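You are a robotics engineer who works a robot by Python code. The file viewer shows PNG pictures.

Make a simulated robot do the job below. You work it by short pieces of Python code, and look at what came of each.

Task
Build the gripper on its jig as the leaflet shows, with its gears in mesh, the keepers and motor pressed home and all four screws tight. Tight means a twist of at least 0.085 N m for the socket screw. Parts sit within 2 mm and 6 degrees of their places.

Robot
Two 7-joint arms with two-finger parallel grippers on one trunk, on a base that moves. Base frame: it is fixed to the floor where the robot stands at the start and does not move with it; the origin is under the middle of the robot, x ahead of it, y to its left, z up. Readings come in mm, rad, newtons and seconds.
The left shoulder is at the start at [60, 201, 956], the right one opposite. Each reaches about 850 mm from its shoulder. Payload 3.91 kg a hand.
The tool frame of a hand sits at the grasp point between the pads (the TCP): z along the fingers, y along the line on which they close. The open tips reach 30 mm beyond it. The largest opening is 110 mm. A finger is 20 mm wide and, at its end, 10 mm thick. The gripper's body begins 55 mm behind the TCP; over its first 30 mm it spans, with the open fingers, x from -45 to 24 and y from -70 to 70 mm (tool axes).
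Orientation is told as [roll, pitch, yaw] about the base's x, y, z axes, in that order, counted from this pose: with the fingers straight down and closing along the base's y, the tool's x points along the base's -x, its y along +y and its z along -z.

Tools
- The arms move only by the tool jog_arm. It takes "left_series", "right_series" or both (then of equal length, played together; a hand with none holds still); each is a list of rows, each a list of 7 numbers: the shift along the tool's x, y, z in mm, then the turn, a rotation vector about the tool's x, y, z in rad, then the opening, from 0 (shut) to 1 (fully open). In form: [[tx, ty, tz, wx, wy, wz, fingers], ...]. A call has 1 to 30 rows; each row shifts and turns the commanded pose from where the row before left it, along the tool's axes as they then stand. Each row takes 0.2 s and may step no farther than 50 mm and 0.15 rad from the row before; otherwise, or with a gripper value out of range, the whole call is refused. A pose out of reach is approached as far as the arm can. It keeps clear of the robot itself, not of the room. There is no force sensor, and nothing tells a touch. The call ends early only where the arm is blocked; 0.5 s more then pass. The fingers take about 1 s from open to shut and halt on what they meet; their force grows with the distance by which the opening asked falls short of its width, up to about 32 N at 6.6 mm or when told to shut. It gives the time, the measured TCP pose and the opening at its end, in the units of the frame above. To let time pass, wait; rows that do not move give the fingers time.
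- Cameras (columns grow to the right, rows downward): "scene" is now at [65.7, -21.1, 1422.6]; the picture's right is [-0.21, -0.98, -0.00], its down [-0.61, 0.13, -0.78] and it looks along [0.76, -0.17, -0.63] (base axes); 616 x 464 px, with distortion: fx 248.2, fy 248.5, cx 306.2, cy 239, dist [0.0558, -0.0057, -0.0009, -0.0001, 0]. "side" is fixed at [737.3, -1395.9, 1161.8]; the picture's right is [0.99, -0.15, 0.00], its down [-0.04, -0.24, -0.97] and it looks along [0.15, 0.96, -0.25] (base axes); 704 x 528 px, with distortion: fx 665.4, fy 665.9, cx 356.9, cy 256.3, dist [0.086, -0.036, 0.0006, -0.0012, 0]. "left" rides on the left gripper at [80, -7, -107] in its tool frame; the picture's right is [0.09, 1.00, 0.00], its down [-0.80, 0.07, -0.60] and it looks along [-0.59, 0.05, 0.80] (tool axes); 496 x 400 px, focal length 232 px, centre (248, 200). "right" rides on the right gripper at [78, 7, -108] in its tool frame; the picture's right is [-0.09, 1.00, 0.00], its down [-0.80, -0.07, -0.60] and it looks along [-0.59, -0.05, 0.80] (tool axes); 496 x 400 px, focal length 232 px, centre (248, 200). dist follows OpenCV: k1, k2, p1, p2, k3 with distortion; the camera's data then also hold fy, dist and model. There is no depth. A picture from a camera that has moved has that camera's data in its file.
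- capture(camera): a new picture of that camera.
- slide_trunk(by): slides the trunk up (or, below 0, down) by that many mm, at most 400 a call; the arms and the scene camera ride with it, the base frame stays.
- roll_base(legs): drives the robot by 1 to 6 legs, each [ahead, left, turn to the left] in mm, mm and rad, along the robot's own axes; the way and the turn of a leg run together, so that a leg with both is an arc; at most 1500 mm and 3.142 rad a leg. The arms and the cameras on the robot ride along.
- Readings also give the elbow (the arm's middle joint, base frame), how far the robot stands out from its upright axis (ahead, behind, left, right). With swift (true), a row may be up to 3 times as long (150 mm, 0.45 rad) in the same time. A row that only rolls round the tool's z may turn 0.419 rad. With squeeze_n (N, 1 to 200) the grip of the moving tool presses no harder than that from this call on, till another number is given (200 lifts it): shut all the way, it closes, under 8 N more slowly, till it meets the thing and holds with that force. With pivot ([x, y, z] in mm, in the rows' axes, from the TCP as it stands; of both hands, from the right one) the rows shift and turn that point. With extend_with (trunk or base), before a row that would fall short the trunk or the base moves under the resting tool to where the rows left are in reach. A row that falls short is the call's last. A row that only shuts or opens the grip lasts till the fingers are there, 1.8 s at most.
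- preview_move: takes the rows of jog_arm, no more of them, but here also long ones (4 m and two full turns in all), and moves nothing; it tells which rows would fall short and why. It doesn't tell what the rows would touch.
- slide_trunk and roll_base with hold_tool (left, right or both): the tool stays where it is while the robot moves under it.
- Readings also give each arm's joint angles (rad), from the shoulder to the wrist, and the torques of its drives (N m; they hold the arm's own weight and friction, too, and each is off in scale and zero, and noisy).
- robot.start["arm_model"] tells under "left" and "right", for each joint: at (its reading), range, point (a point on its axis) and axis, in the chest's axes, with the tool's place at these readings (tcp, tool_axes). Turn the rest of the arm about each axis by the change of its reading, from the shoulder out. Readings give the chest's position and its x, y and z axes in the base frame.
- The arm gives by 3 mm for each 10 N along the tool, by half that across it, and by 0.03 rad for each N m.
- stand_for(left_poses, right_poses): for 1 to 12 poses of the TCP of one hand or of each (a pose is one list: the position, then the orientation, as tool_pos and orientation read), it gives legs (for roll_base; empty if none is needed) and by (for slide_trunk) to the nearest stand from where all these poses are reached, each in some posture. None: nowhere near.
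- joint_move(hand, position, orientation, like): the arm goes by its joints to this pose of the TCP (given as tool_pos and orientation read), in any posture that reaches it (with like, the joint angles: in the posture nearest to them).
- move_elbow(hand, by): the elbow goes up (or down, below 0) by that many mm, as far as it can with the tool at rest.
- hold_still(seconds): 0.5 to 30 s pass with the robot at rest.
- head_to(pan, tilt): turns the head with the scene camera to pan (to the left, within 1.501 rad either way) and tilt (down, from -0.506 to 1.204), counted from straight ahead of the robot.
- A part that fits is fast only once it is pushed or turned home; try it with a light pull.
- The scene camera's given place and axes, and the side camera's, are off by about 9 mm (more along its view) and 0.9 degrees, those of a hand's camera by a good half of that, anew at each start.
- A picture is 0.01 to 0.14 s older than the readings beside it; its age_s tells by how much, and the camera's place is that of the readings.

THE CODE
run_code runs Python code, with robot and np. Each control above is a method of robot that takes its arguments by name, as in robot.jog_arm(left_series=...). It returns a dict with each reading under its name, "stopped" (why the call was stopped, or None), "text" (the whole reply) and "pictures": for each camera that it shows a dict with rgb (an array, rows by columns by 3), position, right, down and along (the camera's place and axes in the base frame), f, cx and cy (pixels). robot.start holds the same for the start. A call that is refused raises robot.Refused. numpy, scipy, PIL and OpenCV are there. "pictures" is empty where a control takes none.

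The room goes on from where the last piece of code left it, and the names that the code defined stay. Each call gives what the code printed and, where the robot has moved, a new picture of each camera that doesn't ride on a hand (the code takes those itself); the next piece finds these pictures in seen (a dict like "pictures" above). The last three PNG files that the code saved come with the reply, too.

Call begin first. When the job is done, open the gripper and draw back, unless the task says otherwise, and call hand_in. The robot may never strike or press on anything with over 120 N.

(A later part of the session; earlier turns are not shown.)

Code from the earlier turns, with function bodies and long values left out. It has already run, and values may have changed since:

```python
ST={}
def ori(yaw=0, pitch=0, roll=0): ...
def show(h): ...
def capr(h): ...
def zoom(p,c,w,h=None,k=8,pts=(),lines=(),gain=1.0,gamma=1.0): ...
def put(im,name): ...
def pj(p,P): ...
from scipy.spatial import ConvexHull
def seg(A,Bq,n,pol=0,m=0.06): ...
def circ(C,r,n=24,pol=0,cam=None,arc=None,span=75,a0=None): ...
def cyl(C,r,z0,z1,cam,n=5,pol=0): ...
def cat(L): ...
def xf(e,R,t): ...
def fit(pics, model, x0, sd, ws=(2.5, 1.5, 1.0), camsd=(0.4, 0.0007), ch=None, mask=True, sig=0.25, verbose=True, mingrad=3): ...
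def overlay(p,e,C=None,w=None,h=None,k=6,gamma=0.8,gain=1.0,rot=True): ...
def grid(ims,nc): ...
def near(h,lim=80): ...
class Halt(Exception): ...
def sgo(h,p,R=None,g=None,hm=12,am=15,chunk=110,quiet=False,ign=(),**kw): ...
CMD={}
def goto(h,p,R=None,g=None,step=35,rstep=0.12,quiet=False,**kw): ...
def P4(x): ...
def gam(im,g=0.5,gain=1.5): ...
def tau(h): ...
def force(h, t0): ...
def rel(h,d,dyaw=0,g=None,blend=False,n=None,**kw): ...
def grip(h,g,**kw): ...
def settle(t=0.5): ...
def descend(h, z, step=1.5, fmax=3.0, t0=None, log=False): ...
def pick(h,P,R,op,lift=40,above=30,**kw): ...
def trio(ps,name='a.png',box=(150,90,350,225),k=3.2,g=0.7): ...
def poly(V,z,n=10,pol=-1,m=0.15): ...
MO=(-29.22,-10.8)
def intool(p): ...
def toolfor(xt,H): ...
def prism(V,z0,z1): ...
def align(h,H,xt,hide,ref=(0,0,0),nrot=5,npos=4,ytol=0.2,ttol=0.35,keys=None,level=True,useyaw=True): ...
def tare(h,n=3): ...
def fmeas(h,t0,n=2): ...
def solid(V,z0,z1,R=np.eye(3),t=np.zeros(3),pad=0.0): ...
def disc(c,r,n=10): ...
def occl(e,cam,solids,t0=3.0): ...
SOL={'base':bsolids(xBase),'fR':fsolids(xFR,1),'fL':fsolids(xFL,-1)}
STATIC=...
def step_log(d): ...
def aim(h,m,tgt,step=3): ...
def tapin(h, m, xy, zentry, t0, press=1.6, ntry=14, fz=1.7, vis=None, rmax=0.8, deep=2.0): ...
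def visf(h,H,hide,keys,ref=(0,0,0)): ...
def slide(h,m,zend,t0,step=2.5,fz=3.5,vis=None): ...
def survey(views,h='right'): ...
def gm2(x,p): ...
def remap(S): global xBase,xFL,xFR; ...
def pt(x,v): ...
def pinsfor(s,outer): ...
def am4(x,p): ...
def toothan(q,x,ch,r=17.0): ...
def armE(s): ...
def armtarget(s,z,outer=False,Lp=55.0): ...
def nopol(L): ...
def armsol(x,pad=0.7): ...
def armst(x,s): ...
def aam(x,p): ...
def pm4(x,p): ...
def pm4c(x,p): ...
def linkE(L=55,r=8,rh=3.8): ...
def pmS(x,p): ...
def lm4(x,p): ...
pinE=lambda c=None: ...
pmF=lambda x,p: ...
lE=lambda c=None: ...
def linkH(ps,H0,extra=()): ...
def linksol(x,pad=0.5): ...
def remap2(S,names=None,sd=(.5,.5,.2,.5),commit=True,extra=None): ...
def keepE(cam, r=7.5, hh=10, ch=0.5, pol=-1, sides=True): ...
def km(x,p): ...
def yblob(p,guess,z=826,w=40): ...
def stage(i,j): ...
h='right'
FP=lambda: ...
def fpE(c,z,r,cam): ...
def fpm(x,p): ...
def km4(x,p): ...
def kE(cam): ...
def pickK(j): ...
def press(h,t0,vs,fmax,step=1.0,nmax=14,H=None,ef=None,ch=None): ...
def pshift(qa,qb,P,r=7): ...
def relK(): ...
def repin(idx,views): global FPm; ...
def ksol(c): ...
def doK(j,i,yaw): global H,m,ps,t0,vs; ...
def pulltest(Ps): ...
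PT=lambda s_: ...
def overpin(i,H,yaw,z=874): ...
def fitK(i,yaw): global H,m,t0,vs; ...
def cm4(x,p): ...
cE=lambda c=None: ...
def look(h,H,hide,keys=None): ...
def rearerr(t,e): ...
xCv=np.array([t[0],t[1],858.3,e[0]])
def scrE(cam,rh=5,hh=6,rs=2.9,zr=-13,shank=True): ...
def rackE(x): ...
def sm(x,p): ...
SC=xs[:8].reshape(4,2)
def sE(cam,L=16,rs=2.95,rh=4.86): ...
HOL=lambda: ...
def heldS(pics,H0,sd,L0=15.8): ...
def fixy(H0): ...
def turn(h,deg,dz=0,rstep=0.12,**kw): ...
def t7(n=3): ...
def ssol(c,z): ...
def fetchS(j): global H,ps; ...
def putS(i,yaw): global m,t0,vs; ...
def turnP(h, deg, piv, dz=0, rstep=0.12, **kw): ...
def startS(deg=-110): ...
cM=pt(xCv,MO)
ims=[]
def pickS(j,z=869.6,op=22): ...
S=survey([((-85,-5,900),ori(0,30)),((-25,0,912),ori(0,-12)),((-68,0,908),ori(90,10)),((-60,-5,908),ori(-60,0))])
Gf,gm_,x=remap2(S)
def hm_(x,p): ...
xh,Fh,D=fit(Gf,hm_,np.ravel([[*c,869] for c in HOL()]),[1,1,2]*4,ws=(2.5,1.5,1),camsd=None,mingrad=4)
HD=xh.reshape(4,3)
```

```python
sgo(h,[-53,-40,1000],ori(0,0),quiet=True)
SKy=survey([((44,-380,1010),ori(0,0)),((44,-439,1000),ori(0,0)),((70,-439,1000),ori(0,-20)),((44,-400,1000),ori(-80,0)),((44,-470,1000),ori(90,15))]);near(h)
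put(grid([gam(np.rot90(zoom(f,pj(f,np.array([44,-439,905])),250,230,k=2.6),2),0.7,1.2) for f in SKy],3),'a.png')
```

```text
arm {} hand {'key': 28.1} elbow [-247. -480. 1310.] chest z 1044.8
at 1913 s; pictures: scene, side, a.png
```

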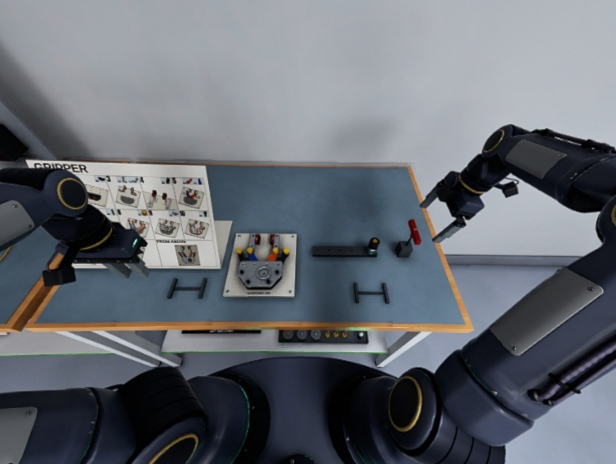

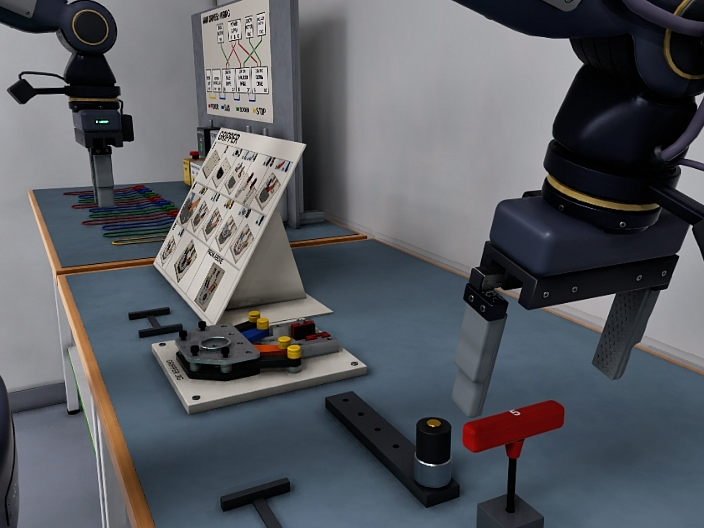

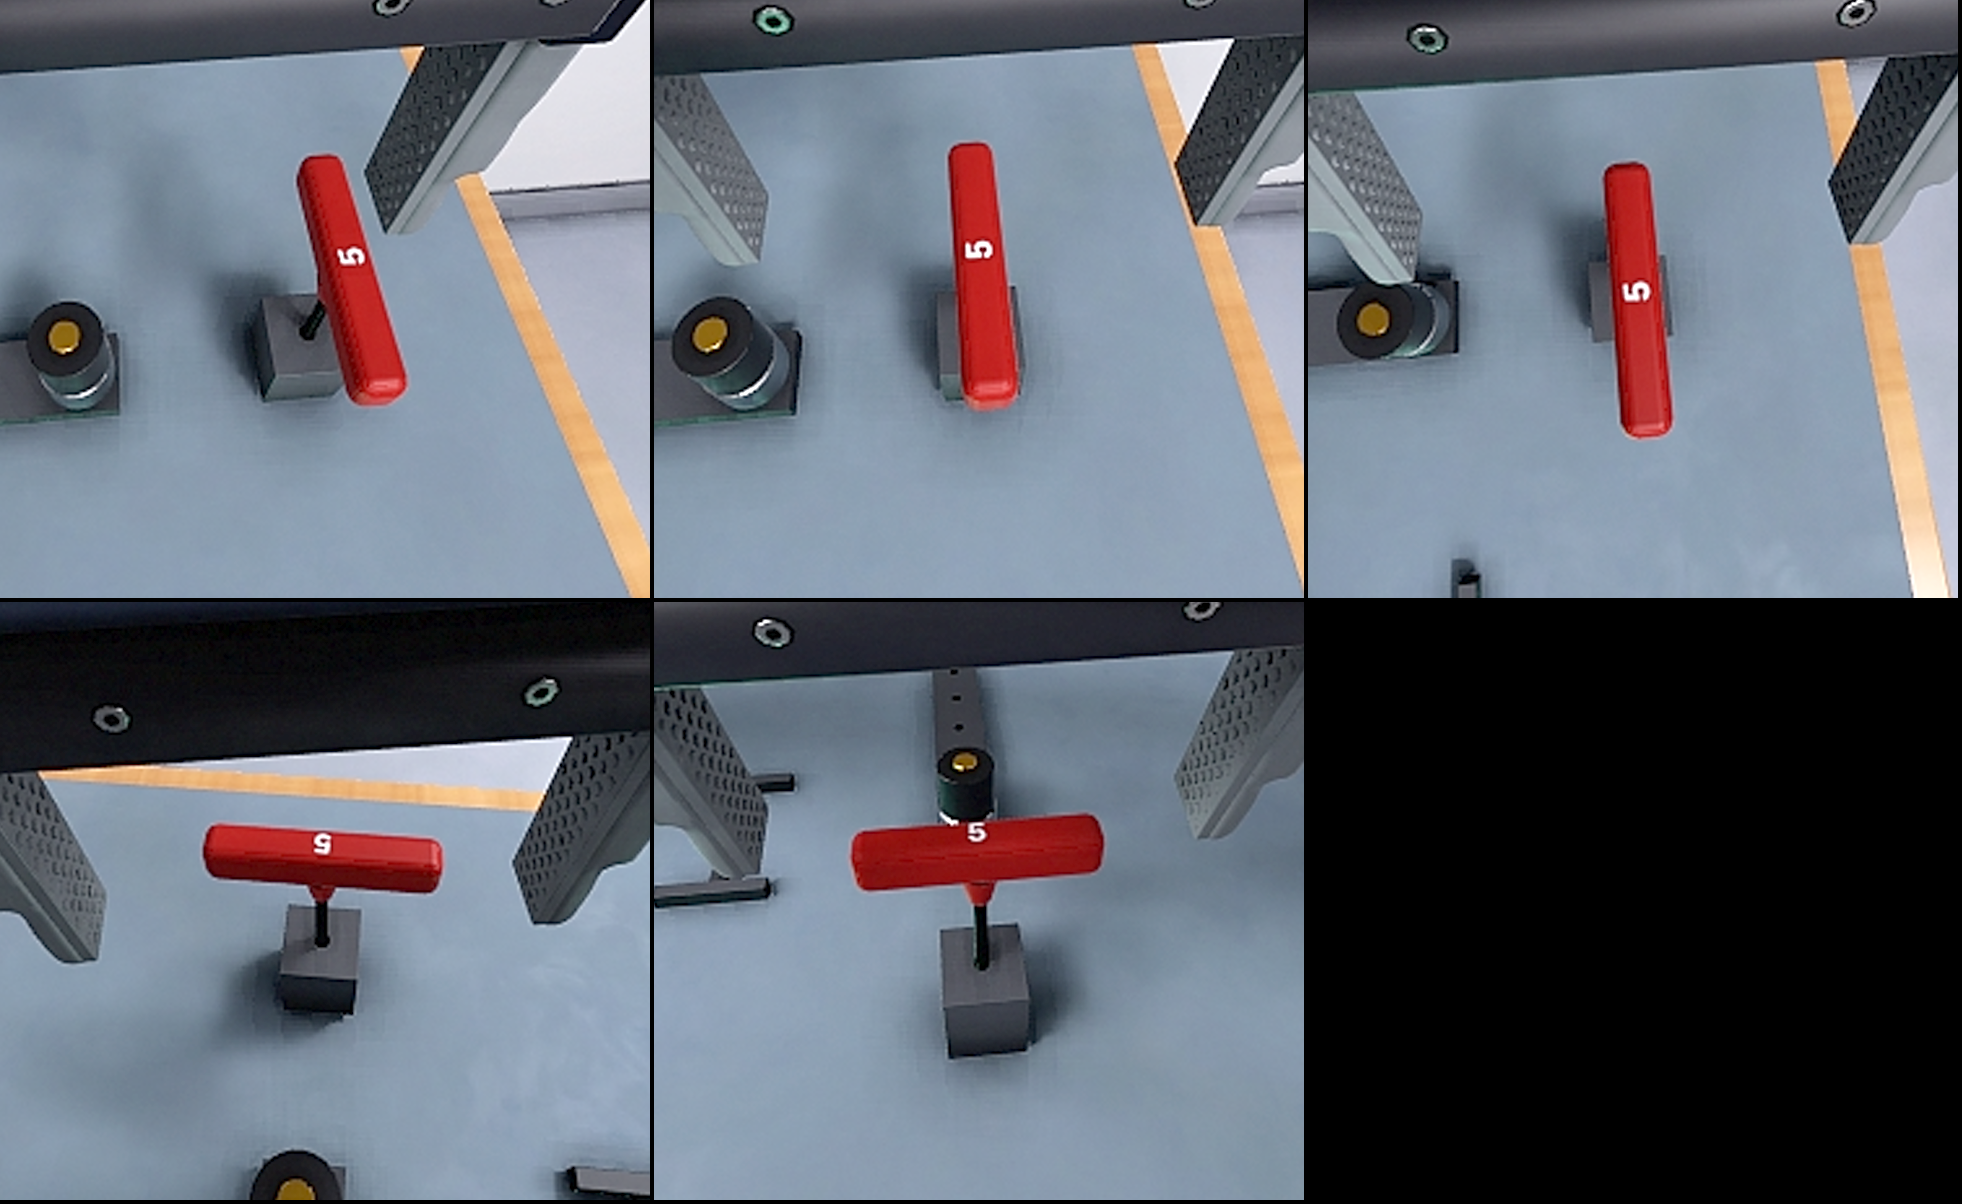

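```python
def rboxE(cam,hx,hy,hz,r,pol=-1,n=60):
    # outline of a rounded box (centre at the origin, half sizes incl. rounding) seen from cam
    C=np.array([[sx*(hx-r),sy*(hy-r),sz*(hz-r)] for sx in(-1,1) for sy in(-1,1) for sz in(-1,1)])
    w=-cam/np.linalg.norm(cam);u=np.cross(w,[0,0,1.]) if abs(w[2])<0.999 else np.array([0,1.,0]);u/=np.linalg.norm(u);v=np.cross(u,w)
    D_=C-cam;uv=np.c_[D_@u,D_@v]/(D_@w)[:,None];hull=ConvexHull(uv).vertices;L=[]
    for i,j in zip(hull,np.roll(hull,-1)):
        A,Bq=C[i],C[j];nn=np.cross(Bq-A,A-cam);nn/=np.linalg.norm(nn)
        if nn@((A+Bq)/2)<0 and nn@A<0: nn=-nn
        k=int(np.clip(np.linalg.norm(Bq-A)/5,2,14));L.append(seg(A+r*nn,Bq+r*nn,k,0,0.15))
    return L
CRd=(1,-0.5,-0.5)
def keyfit(pics,x0,sd,camsd):
    x=np.array(x0,float);TOP={}
    def mk(x,p):
        R,t=P4(x);cam=(p['position']-t)@R
        if p['id'] not in TOP:
            hx,hy,hz,r=x[4:8];C=np.array([[sx,sy,sz] for sx in(-1,1) for sy in(-1,1) for sz in(-1,1)])
            w=-cam/np.linalg.norm(cam);u=np.cross(w,[0.3,0.5,0.1]);u/=np.linalg.norm(u);v=np.cross(u,w);D_=C*(x[4:7]-r)-cam
            hull=ConvexHull(np.c_[D_@u,D_@v]/(D_@w)[:,None]).vertices;TOP[p['id']]=[(C[i],C[j]) for i,j in zip(hull,np.roll(hull,-1))]
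        L=[]
        for A,Bq in TOP[p['id']]:
            k=10 if A[0]!=Bq[0] else 3;A=A*(x[4:7]-x[7]);Bq=Bq*(x[4:7]-x[7]);nn=np.cross(Bq-A,A-cam);nn/=np.linalg.norm(nn);nn*=np.sign(nn@A)
            L.append(seg(A+x[7]*nn,Bq+x[7]*nn,k,0,0.15))
        return xf(cat(L),R,t)
    x,F_,D=fit(pics,mk,x,sd,ws=(4,2.5,1.5,1),ch=CRd,camsd=camsd);return x,F_,mk
xK,FK,mk=keyfit(SKy,[44.5,-439,933,0,45,8,10,4],[2,2,3,2,2,2,2,1.5],(0.5,0.001))
def holdm(x,p):
    cam=p['position'];e=cat(poly([(x[0]-x[3],x[1]-x[3]),(x[0]+x[3],x[1]-x[3]),(x[0]+x[3],x[1]+x[3]),(x[0]-x[3],x[1]+x[3])],x[2],8,0,0.12))
    e2=cyl(x[4:6],x[6],x[2]+4,x[2]+25,cam,8,1)
    return occl(cat([e,e2]),cam,[solid([(-47,-10),(47,-10),(47,10),(-47,10)],-12,12,*P4(xK)),solid(disc((0,0),7,8),-26,0,*P4(xK))])
xHd,FH,D=fit([FK[0],FK[3],FK[4]],holdm,[44.5,-439,864,18,44.5,-439,2.7],[2,2,3,3,2,2,.5],ws=(4,2.5,1.5,1),camsd=(0.05,0.0002))
put(grid([overlay(f,cat([mk(xK,f),holdm(xHd,f)]),C=np.array([44,-439,905]),w=130,h=130,k=5,gamma=0.6) for f in FH],3),'a.png')
```

```text
fit n 158 med 0.068 inl 0.97 
 x [  44.55 -439.94  932.63   -0.05   41.6     7.73    9.16    4.41] 
 sd [0.24 0.23 0.51 0.07 0.12 0.04 0.16 0.27]
fit n 119 med 0.112 inl 0.9 
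 x [  44.86 -439.97  864.92   16.81   44.96 -440.28    2.58] 
 sd [0.07 0.07 0.14 0.04 0.07 0.15 0.05]
at 1913 s; pictures: a.png
```

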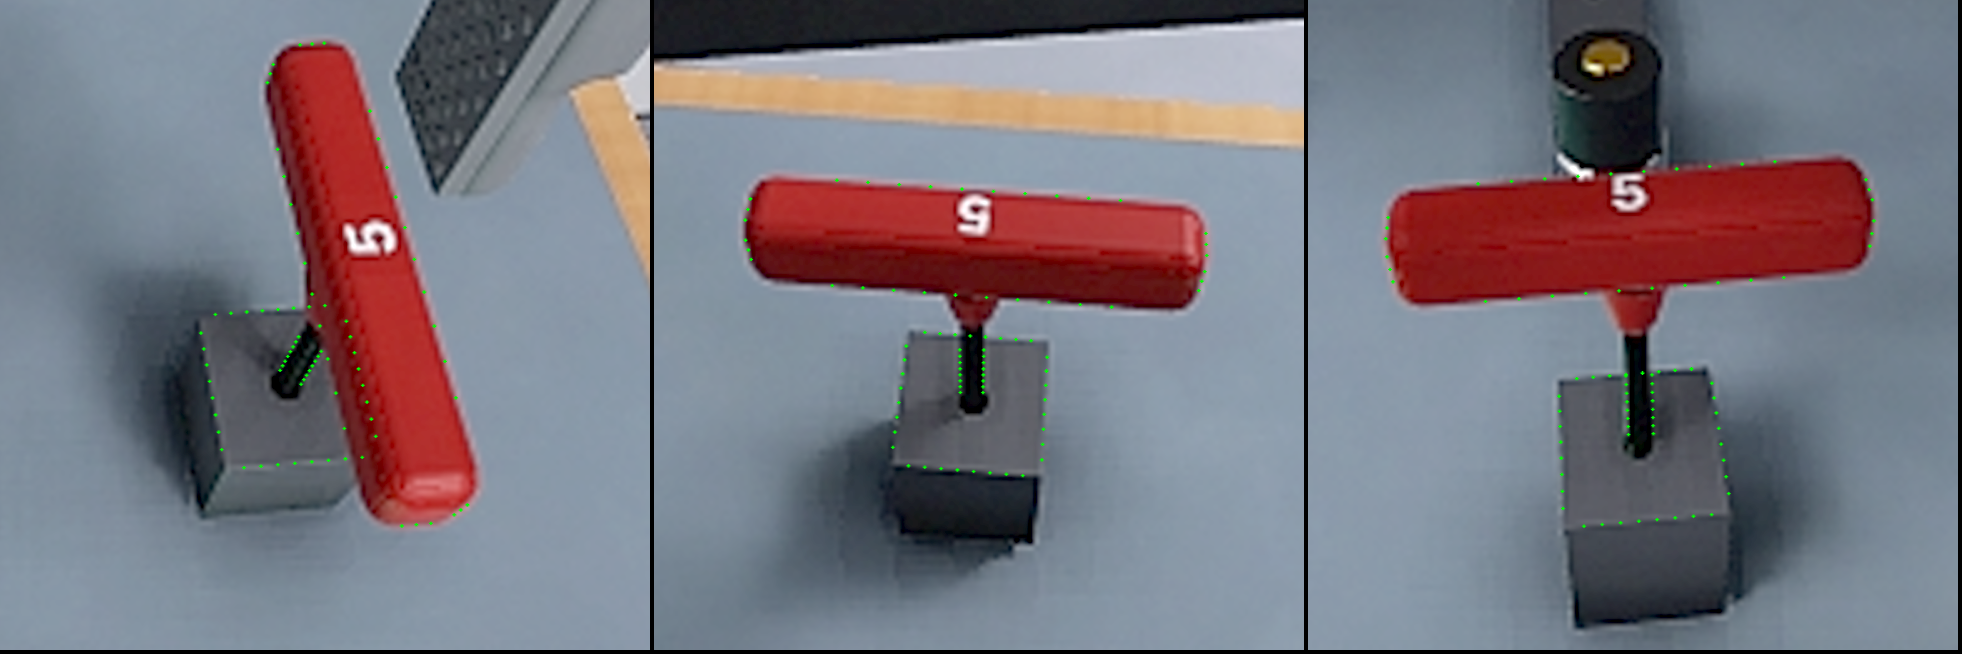

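```python
sgo('left',[-140,400,1030],ori(0,0),quiet=True)
R=ori(90,0);P=np.array([44.7,-440.0,941.0])
sgo(h,P+[0,0,50],R,g=104/110,quiet=True);goto(h,P+[0,0,32],R,quiet=True);settle();pk0=capr(h)
t0=tare(h,2);ok=descend(h,P[2],step=5,fmax=4,t0=t0);print(ok);settle();pk1=capr(h);t0=tare(h,2)
print(grip(h,0));print(fmeas(h,t0).round(1),t7());pk2=capr(h);PK=[CMD[h][0].copy(),CMD[h][1].copy()]
for i in range(6):
    rel(h,[0,0,9],step=4);f_=fmeas(h,t0,1);print(CMD[h][0][2].round(1),f_.round(1))
    if abs(f_).max()>7: break
pk3=capr(h)
trio([pk1,pk2,pk3],box=(130,100,370,290),k=2.7)
```

```text
True
83.5
[-1.3 -0.2  2.2] -0.02666666666666667
950.0 [-0.3 -0.4 -0.3]
959.0 [-0.  -0.5  0. ]
968.0 [-0.1 -0.4  0.1]
977.0 [-0.4  0.1 -0. ]
986.0 [-0.4 -0.  -0.1]
995.0 [-0.4  0.3 -0.3]
at 1936 s; pictures: scene, side, a.png
```

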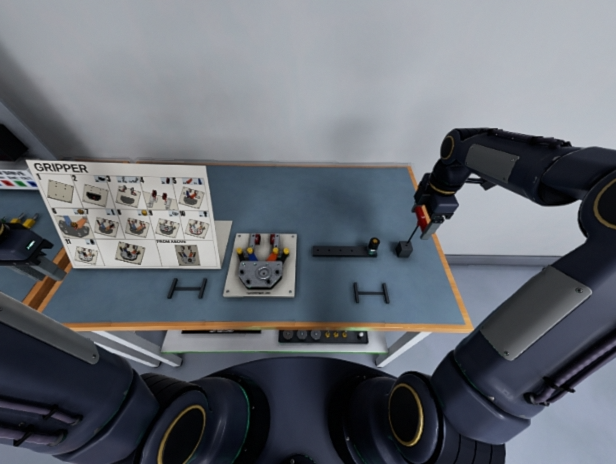

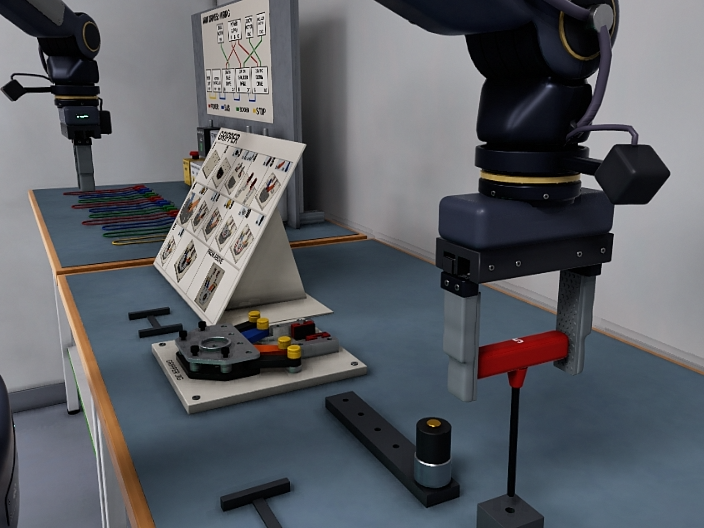

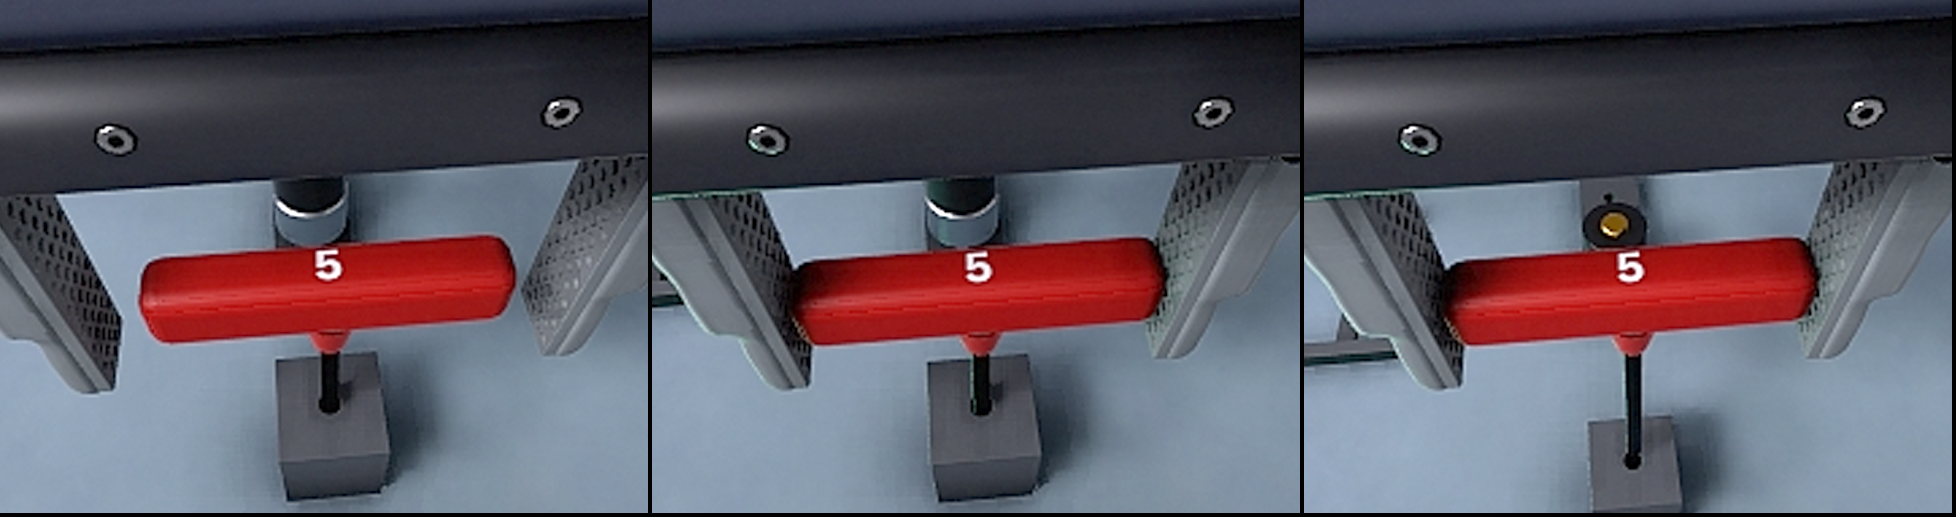

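```python
rel(h,[0,0,45]);sgo(h,[-30,-400,1040],R,quiet=True);sgo(h,[-40,-150,1020],ori(45),quiet=True)
sgo(h,[-60,-83,1000],ori(0),quiet=True);settle();p=capr(h);show(h)
pk_=intool(p);put(gam(np.rot90(zoom(p,pj(pk_,np.array([0,0,75.])),70,100,k=10),2),0.7,1.2),'a.png')
for z in(100,110,120,130): print(z,pj(pk_,np.array([0,0,z*1.]))-pj(pk_,np.array([0,0,75.])))
```

```text
right p [ -59.91  -82.98 1000.9 ] yaw,pitch,roll [ 0.3  -0.06 -0.23] w 83.5 q [-0.702, 0.618, -0.007, 1.67, -0.298, 1.101, 0.867]
100 [ -0.083 -10.3  ]
110 [ -0.112 -13.905]
120 [ -0.139 -17.261]
130 [ -0.165 -20.393]
at 1944 s; pictures: scene, side, a.png
```

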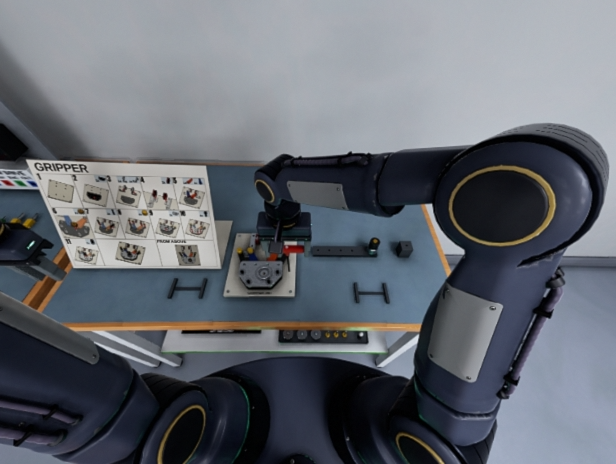

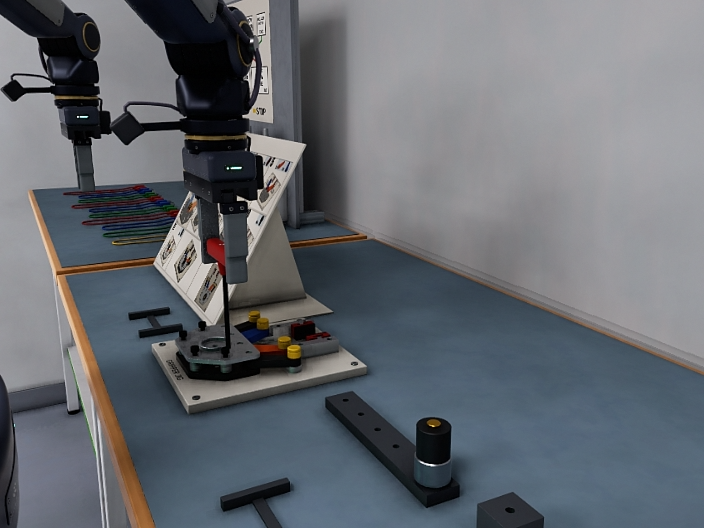

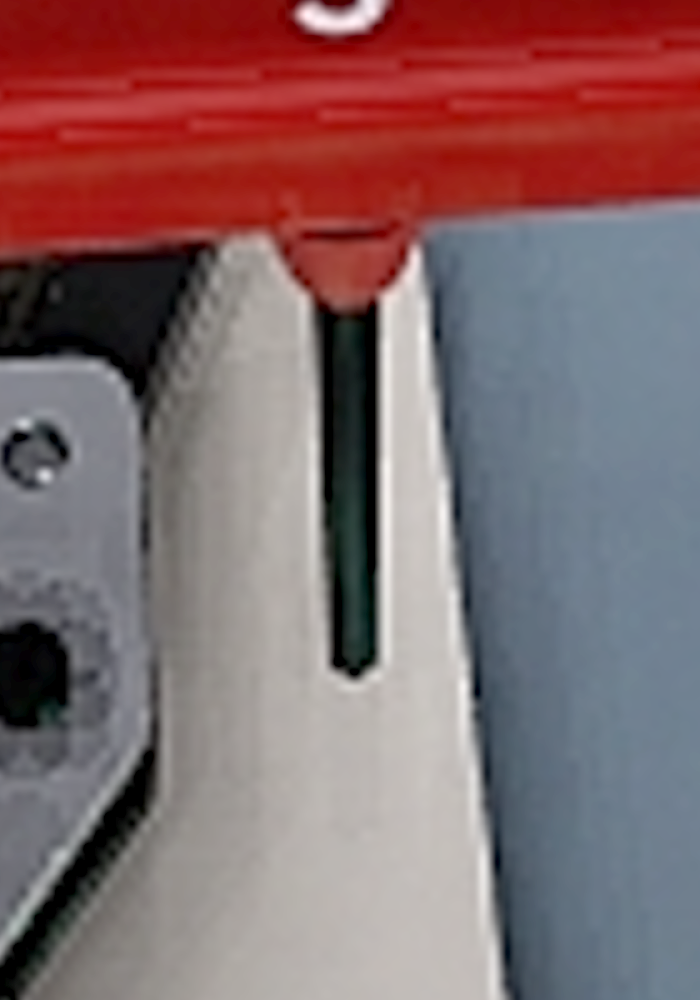

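```python
pW=p
Rb=np.diag([-1.,1,-1])
HK=(Rb,np.array([0,0,115.]))
hideKey=[prism(disc((0,0),4,8),0,85),prism(disc((0,0),8,8),78,100),prism([(-10,-45),(10,-45),(10,45),(-10,45)],95,118)]
STATIC['heads']=lambda cam:[xf(e,np.eye(3),HD[i]) for i in range(4) for e in scrE(cam-HD[i],4.86,6.1,shank=False)[:1]]
for i in range(4): SOL['s%d'%i]=ssol(HD[i,:2],HD[i,2]-0.5)
STATIC.pop('heads')
sgo(h,[-45,25,995],ori(0),quiet=True);goto(h,[-45,25,980],quiet=True)
t0=tare(h);vs=visf(h,HK,hideKey,None);m=vs()-CMD[h][0];print(m)
slide(h,m,853,t0,step=1.0,fz=1.6,vis=vs)
q,t,e,R=look(h,HK,hideKey);rel(h,[0,0,18]);print(e)
put(overlay(q,q['_e'],k=5),'a.png')
```

```text
[   0.786   -1.374 -114.405]
  aim z 864.6 f [-0.  0.  0.] [-44.07  23.62 864.32]
  aim z 863.6 f [-0.  -0.1 -0.1] [-44.04  23.72 863.13]
  aim z 862.6 f [-0.1  0.1  0. ] [-44.05  23.71 862.24]
  aim z 861.6 f [0.4 0.1 2.5] [-43.9   23.77 861.97]
[-0.236 -0.388  0.125]
at 1954 s; pictures: scene, side, a.png
```

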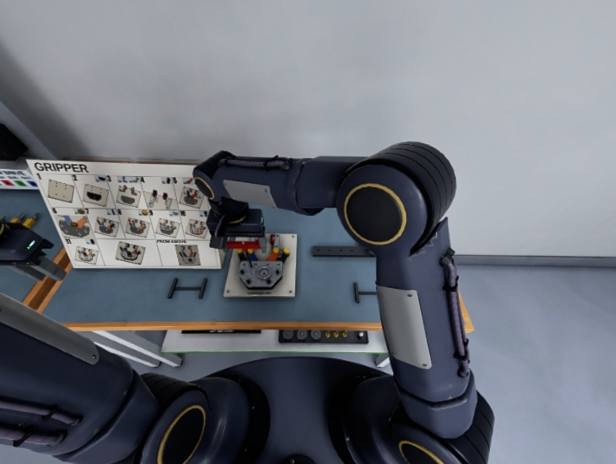

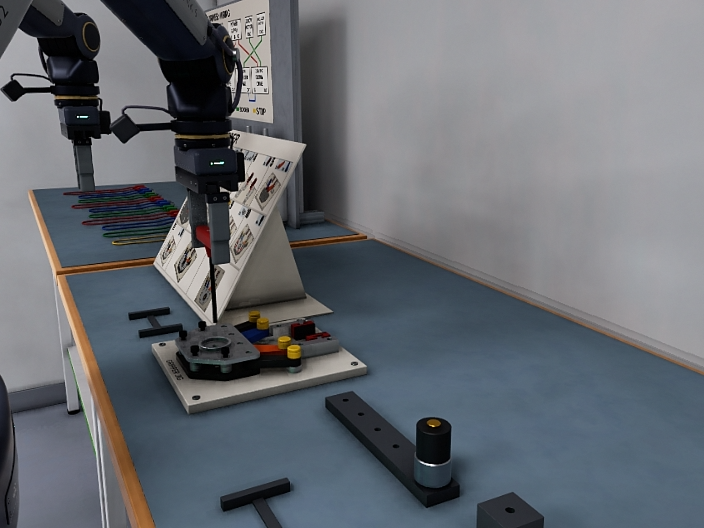

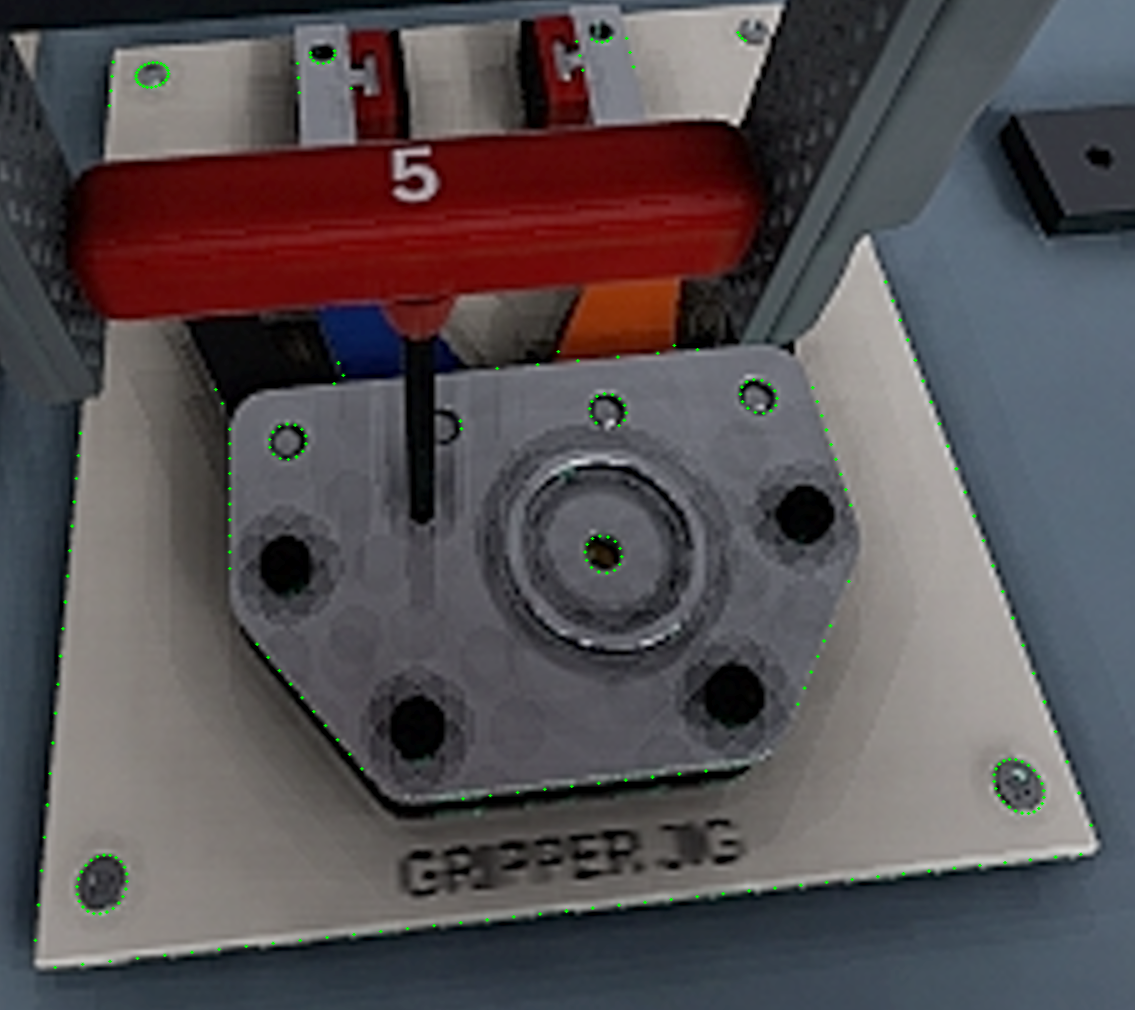

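```python
def keyH(pics,L=118.5,x0=(0,0,0,0),verbose=True,sd=(2,2,1,1),tipc=True):
    T=[intool(p) for p in pics]
    def PP(x):
        # tip (x0,y0), handle centre (x2,y3) in tool axes
        tp=np.array([x[0],x[1],L]);hc=np.array([x[2],x[3],8.3]);z=(hc-tp)/np.linalg.norm(hc-tp);y=np.cross(z,[-1.,0,0]);y/=np.linalg.norm(y)
        return np.c_[np.cross(y,z),y,z],tp
    def m_(x,p):
        R,t=PP(x);cam=(p['position']-t)@R
        Ls=[cyl([0,0],2.55,3,70,cam,22,1)]
        if tipc: Ls+=[seg([-1.44-0.2,2.5-0.35,0.3],[-2.887+0.2,0.35,0.3],3,1,0.1),seg([-2.887+0.2,-0.35,0.3],[-1.44-0.2,-2.5+0.35,0.3],3,1,0.1)]
        return xf(cat(Ls),R,t)
    x,Tf,_=fit(T,m_,x0,sd,camsd=None,ws=(2.5,1.5,1),mask=False,verbose=verbose)
    return PP(x),x,overlay(Tf[-1],m_(x,Tf[-1]),k=14,w=30,h=56,gamma=0.6)
xh_,F_,mk=keyfit([intool(pW)],[0,0,8.3,90,41.6,7.73,9.16,4.41],[2,2,1,2,.001,.001,.001,.001],None)
HK,xk_,im=keyH([pW],x0=(-1,0,xh_[0],xh_[1]),sd=(2,2,0.01,0.5));_,_,im2=keyH([q],x0=(-1,0,xh_[0],xh_[1]),sd=(2,2,0.01,0.5));put(grid([im,im2],2),'a.png');print(HK)
```

```text
fit n 20 med 0.15 inl 0.8 
 x [-1.03  0.    8.85 89.78 41.6   7.73  9.16  4.41] 
 sd [0.29 2.   0.46 0.17 0.   0.   0.   0.  ]
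fit n 50 med 0.087 inl 1.0 
 x [-1.19 -0.73 -1.03  0.02] 
 sd [0.12 0.07 0.01 0.13]
fit n 50 med 0.098 inl 0.96 
 x [-1.1  -0.73 -1.03 -0.02] 
 sd [0.12 0.08 0.01 0.14]
(array([[-1.   ,  0.   ,  0.001],
       [ 0.   ,  1.   ,  0.007],
       [-0.001,  0.007, -1.   ]]), array([ -1.195,  -0.734, 118.5  ]))
at 1954 s; pictures: a.png
```

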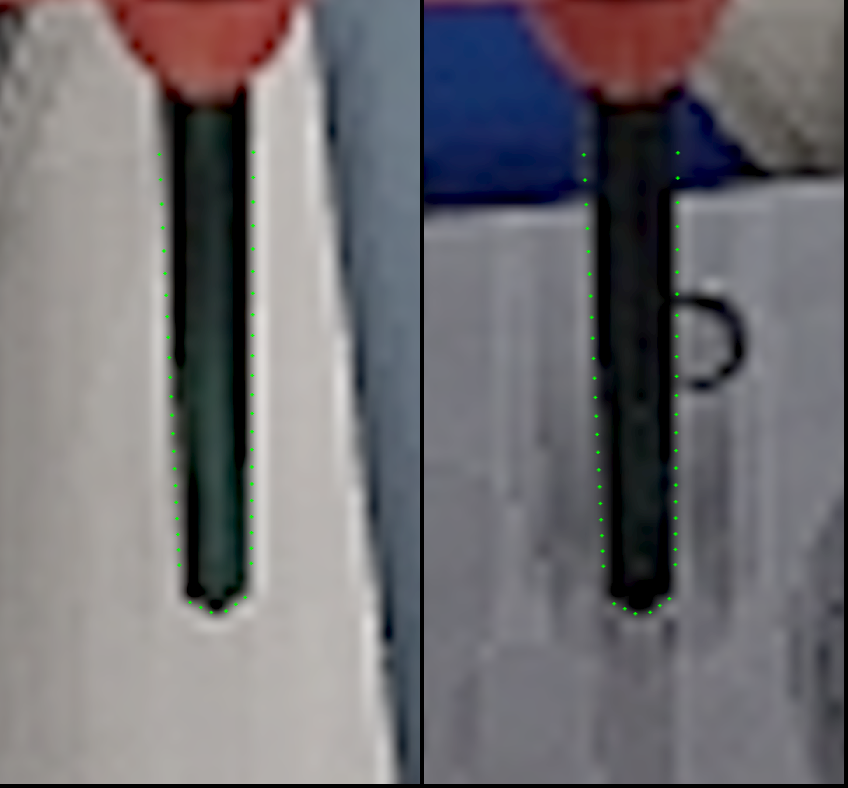

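```python
HK=(HK[0],np.array([-1.15,-0.73,118.5]))
def tipnow():
    q,t,e,R=look(h,HK,hideKey);return t,e,q
def over(i,yaw,zt):
    xt=[*HD[i,:2],zt,yaw];Pt,Rt=toolfor(xt,HK);return Pt,Rt
Pt,Rt=over(0,90,877);sgo(h,[-50,-20,1000],ori(45),quiet=True);sgo(h,Pt,Rt,quiet=True);show(h)
q,m,d=align(h,HK,[*HD[0,:2],873,90],hideKey,useyaw=False,ttol=0.5)
t0=tare(h);vs=visf(h,HK,hideKey,None);b7=t0[6];print(b7)
aim(h,m,[*HD[0,:2],870.5]);print(vs().round(2))
slide(h,m,863,t0,step=1.2,fz=2.5,vis=vs)
t,e,q=tipnow();put(gam(overlay(q,None,C=t,w=70,h=70,k=12),0.6,1.3),'a.png')
```

```text
right p [-53.65 -51.74 994.7 ] yaw,pitch,roll [89.97 -0.23  0.4 ] w 83.5 q [-0.496, 0.733, 0.351, 1.574, -0.513, 1.19, -0.497]
 off [-0.45  0.62 -4.38] yaw 0 tilt [0.27 0.05] n 336
 mean off [-0.1 -0.1 -0.1] scatter [0.36 0.35 0.3 ] last [-0.48 -0.5  -0.5 ] yaw [89.84  0.32  0.08]
-0.03
[-52.52 -49.8  870.32]
  aim z 869.3 f [ 0.2  0.  -0. ] [-52.6  -49.87 869.39]
  aim z 868.1 f [ 0.1  0.2 -0.2] [-52.62 -49.86 868.49]
  aim z 866.9 f [ 0.1 -0.1  2.7] [-52.74 -50.11 867.98]
at 1969 s; pictures: scene, side, a.png
```

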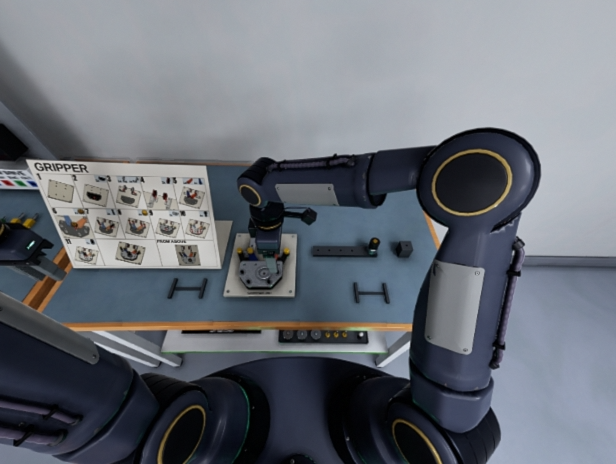

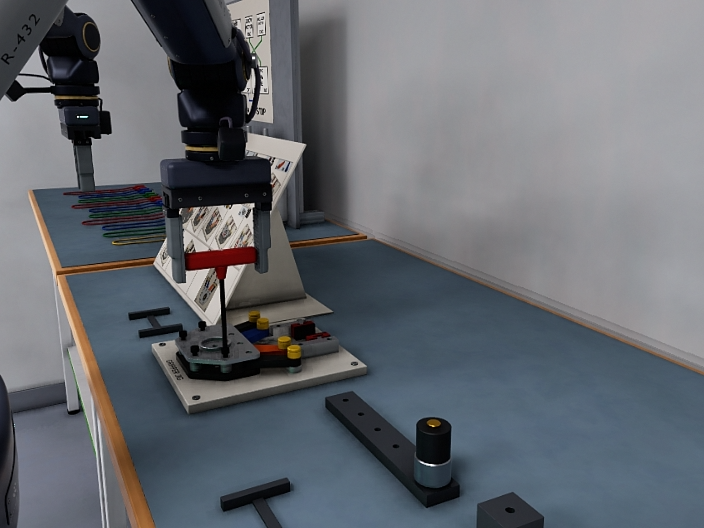

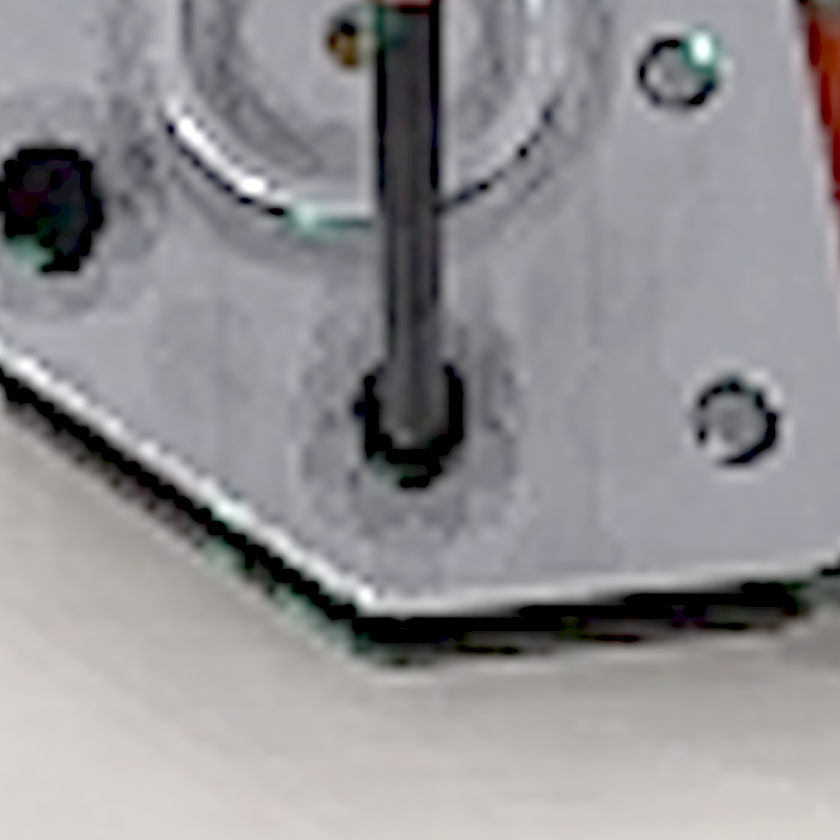

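```python
piv=HK[1]
for i in range(8):
    turnP(h,-10,piv);f_=fmeas(h,t0,2);t,e,q=tipnow();print(round(e[0],1),t.round(2),f_.round(1),round(tau(h)[6]-b7,3))
    if f_[2]<1.0:
        rel(h,[0,0,-1.2],step=2);f_=fmeas(h,t0,2);t,e,q=tipnow();print('   down',t.round(2),f_.round(1))
put(gam(overlay(q,None,C=t,w=70,h=70,k=12),0.6,1.3),'a.png')
```

```text
79.8 [-52.75 -49.92 866.98] [ 0.1 -0.2  0.4] 0.01
   down [-52.75 -49.91 866.14] [0.1 0.1 0. ]
70.3 [-52.84 -50.13 865.69] [-0.1  0.5  0.2] 0.0
   down [-52.83 -50.1  865.5 ] [-0.2  0.3  2.5]
60.3 [-52.85 -50.14 865.53] [-0.1  0.5  3. ] 0.02
50.1 [-52.83 -50.16 865.49] [-0.1  0.6  3.2] 0.0
40.2 [-52.72 -50.18 865.41] [-0.3 -0.7  3.6] -0.03
29.7 [-52.65 -50.22 865.37] [-0.8 -2.3  4.1] 0.02
20.0 [-52.57 -50.32 865.4 ] [-0.6 -1.   3.8] 0.02
10.3 [-52.7  -50.3  865.49] [-0.9 -0.8  4.1] -0.03
at 1986 s; pictures: scene, side, a.png
```

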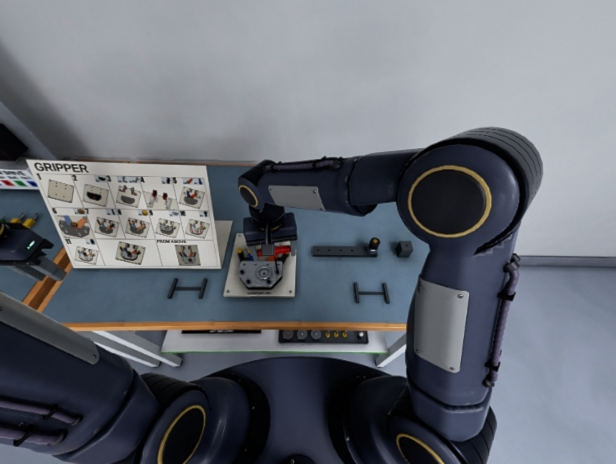

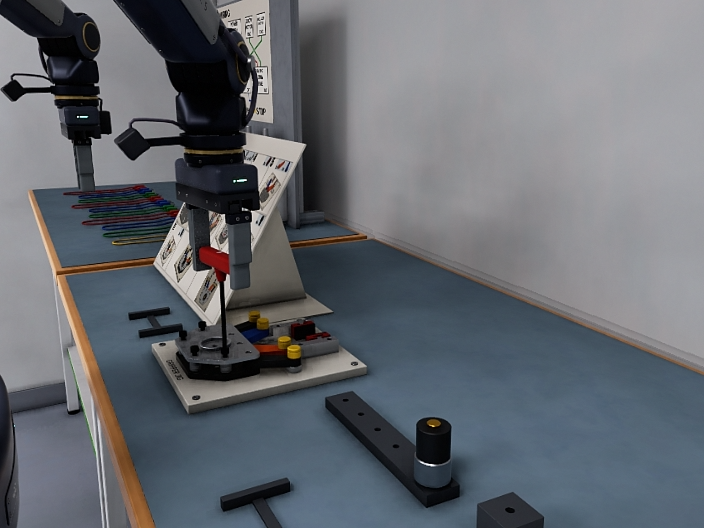

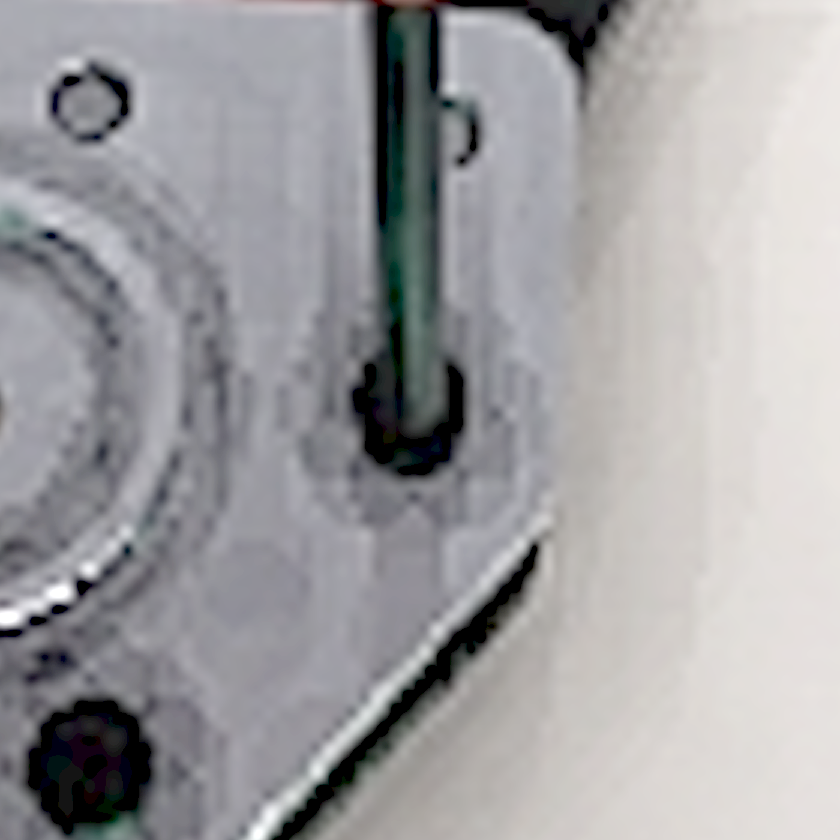

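```python
for i in range(5):
    turnP(h,-25,piv,dz=-0.05);f_=fmeas(h,t0,2);t,e,q=tipnow();print(round(e[0],1),t.round(2),f_.round(1),round(t7(2)-b7,3),np.round(ST['right_joint angles'],2))
near(h)
```

```text
-14.9 [-52.84 -50.39 865.18] [-1.2 -0.5  4. ] 0.0 [-0.79  0.72 -0.09  1.6  -0.23  1.07  1.12]
-40.0 [-53.13 -50.38 865.09] [-1.4 -0.3  4.1] 0.01 [-0.86  0.73 -0.19  1.6  -0.15  1.06  1.5 ]
-64.9 [-53.18 -50.42 864.78] [-1.5  1.6  3.7] 0.005 [-0.92  0.74 -0.28  1.6  -0.09  1.05  1.88]
-90.1 [-53.25 -50.31 864.96] [-1.8  2.2  3.5] 0.0 [-1.    0.75 -0.39  1.6  -0.01  1.05  2.26]
-114.8 [-53.33 -50.21 864.9 ] [-2.1  2.5  3. ] 0.0 [-1.07  0.78 -0.51  1.6   0.08  1.05  2.62]
 arm {} hand {} elbow [-278. -207. 1343.] chest z 1044.6
at 2002 s; pictures: scene, side
```

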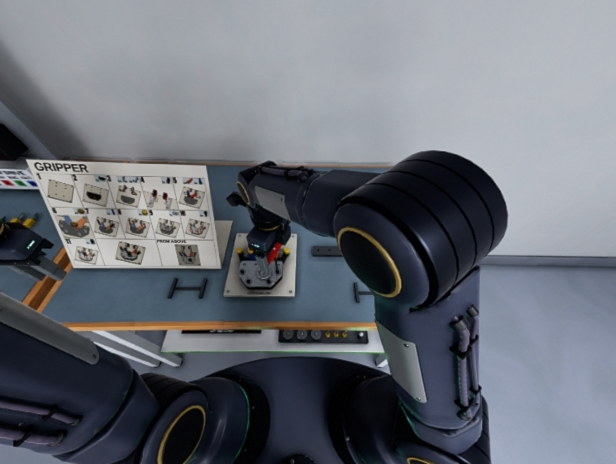

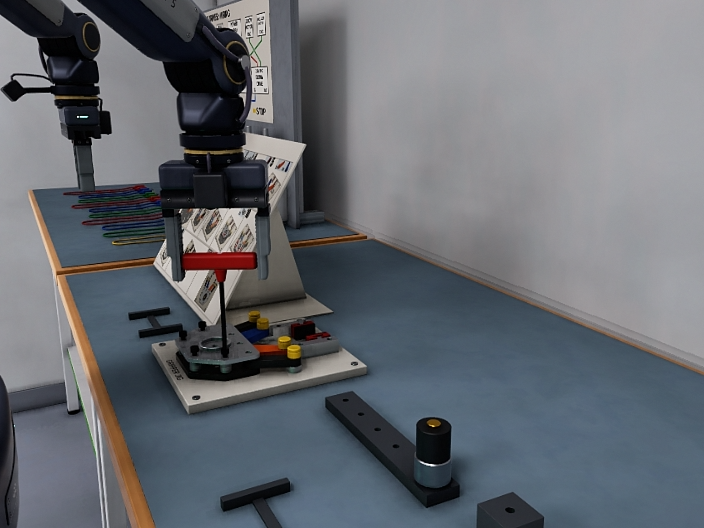

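```python
def cyaw():
    R=CMD[h][1]@HK[0];return np.degrees(np.arctan2(R[1,0],R[0,0]))
YAW=cyaw();print(YAW)
def yturn(deg,dz=0,rstep=0.12):
    global YAW
    r=turnP(h,deg,piv,dz=dz,rstep=rstep);YAW+=deg
    if r['stopped'] or 'short' in r['text'].lower(): raise Halt(r['text'][:300])
def centre(i,z,tol=0.33,n=6):
    global m
    offs=[]
    for k in range(n):
        settle();t,e,q=tipnow();offs.append(t-CMD[h][0]);m=np.mean(offs[-3:],0)
        if np.linalg.norm(t[:2]-HD[i,:2])<tol and abs(t[2]-z)<1.2: break
        aim(h,m,[*HD[i,:2],z+(0.5 if k%2 else -0.5)])
    return t,e
def enter(i,verbose=True):
    # HD[i,2] is the head's top; returns the tip's height at the socket's floor
    global t0,b7,m
    zt=HD[i,2];t,e=centre(i,zt+2.0);t0=tare(h,2);b7=t0[6];tot=0
    for att in range(3):
        aim(h,m,[*HD[i,:2],zt-2.6],step=1.5)
        for k in range(14):
            f_=fmeas(h,t0,1);t,e,q=tipnow()
            if t[2]<zt-3.0 and f_[2]>1.6: 
                if verbose: print('  in: yaw',round(YAW),'tip',t.round(2),'f',f_.round(1),'tilt',e[1:].round(2),'searched',tot)
                return t[2]
            if f_[2]<2.0: rel(h,[0,0,-1.2],step=2)
            else: yturn(-9);tot+=9
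            if t[2]<zt-6: raise Halt('missed the head')
        print('  not in',t.round(2),f_.round(1));rel(h,[0,0,6]);t,e=centre(i,zt+2.0)
    raise Halt('no entry')
def windback(to=188):
    rel(h,[0,0,9],step=3);n=np.floor((to-YAW-3)/60+1e-6);d_=60*n+3
    yturn(d_,rstep=0.25)
def freerun(i,end=-113,step=50,zstop=None):
    while YAW-end>1:
        d_=min(step,YAW-end);yturn(-d_,dz=-d_/360);settle();tq=tau(h)[6]-b7;f_=force(h,t0)
        if abs(tq)>0.045 or np.linalg.norm(f_[:2])>9: print('stop',YAW,round(tq,3),f_.round(1));return False
    t,e,q=tipnow();print('  end: yaw',round(YAW),'tip',t.round(2),'f',f_.round(1),'tq',round(tq,3));HD[i,2]=t[2]+3.75;HD[i,:2]=0.5*(HD[i,:2]+t[:2]);return True
HD[0,2]=868.65
import time;tt_=time.time()
windback();show(h);near(h);z_=enter(0);freerun(0);print(time.time()-tt_)
```

```text
-115.0033038062942
right p [-51.4  -49.44 992.3 ] yaw,pitch,roll [-172.38    0.11    0.4 ] w 83.5 q [-0.279, 0.831, 0.7, 1.576, -0.754, 1.3, -2.03]
 arm {} hand {} elbow [-152. -332. 1284.] chest z 1044.6
  in: yaw 188 tip [-52.97 -50.06 865.13] f [-0.9 -0.   1.7] tilt [-0.15  0.17] searched 0
stop 87.99669619370582 -0.06 [-1.2  0.7  3. ]
53.8825159072876
at 2018 s; pictures: scene, side
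```

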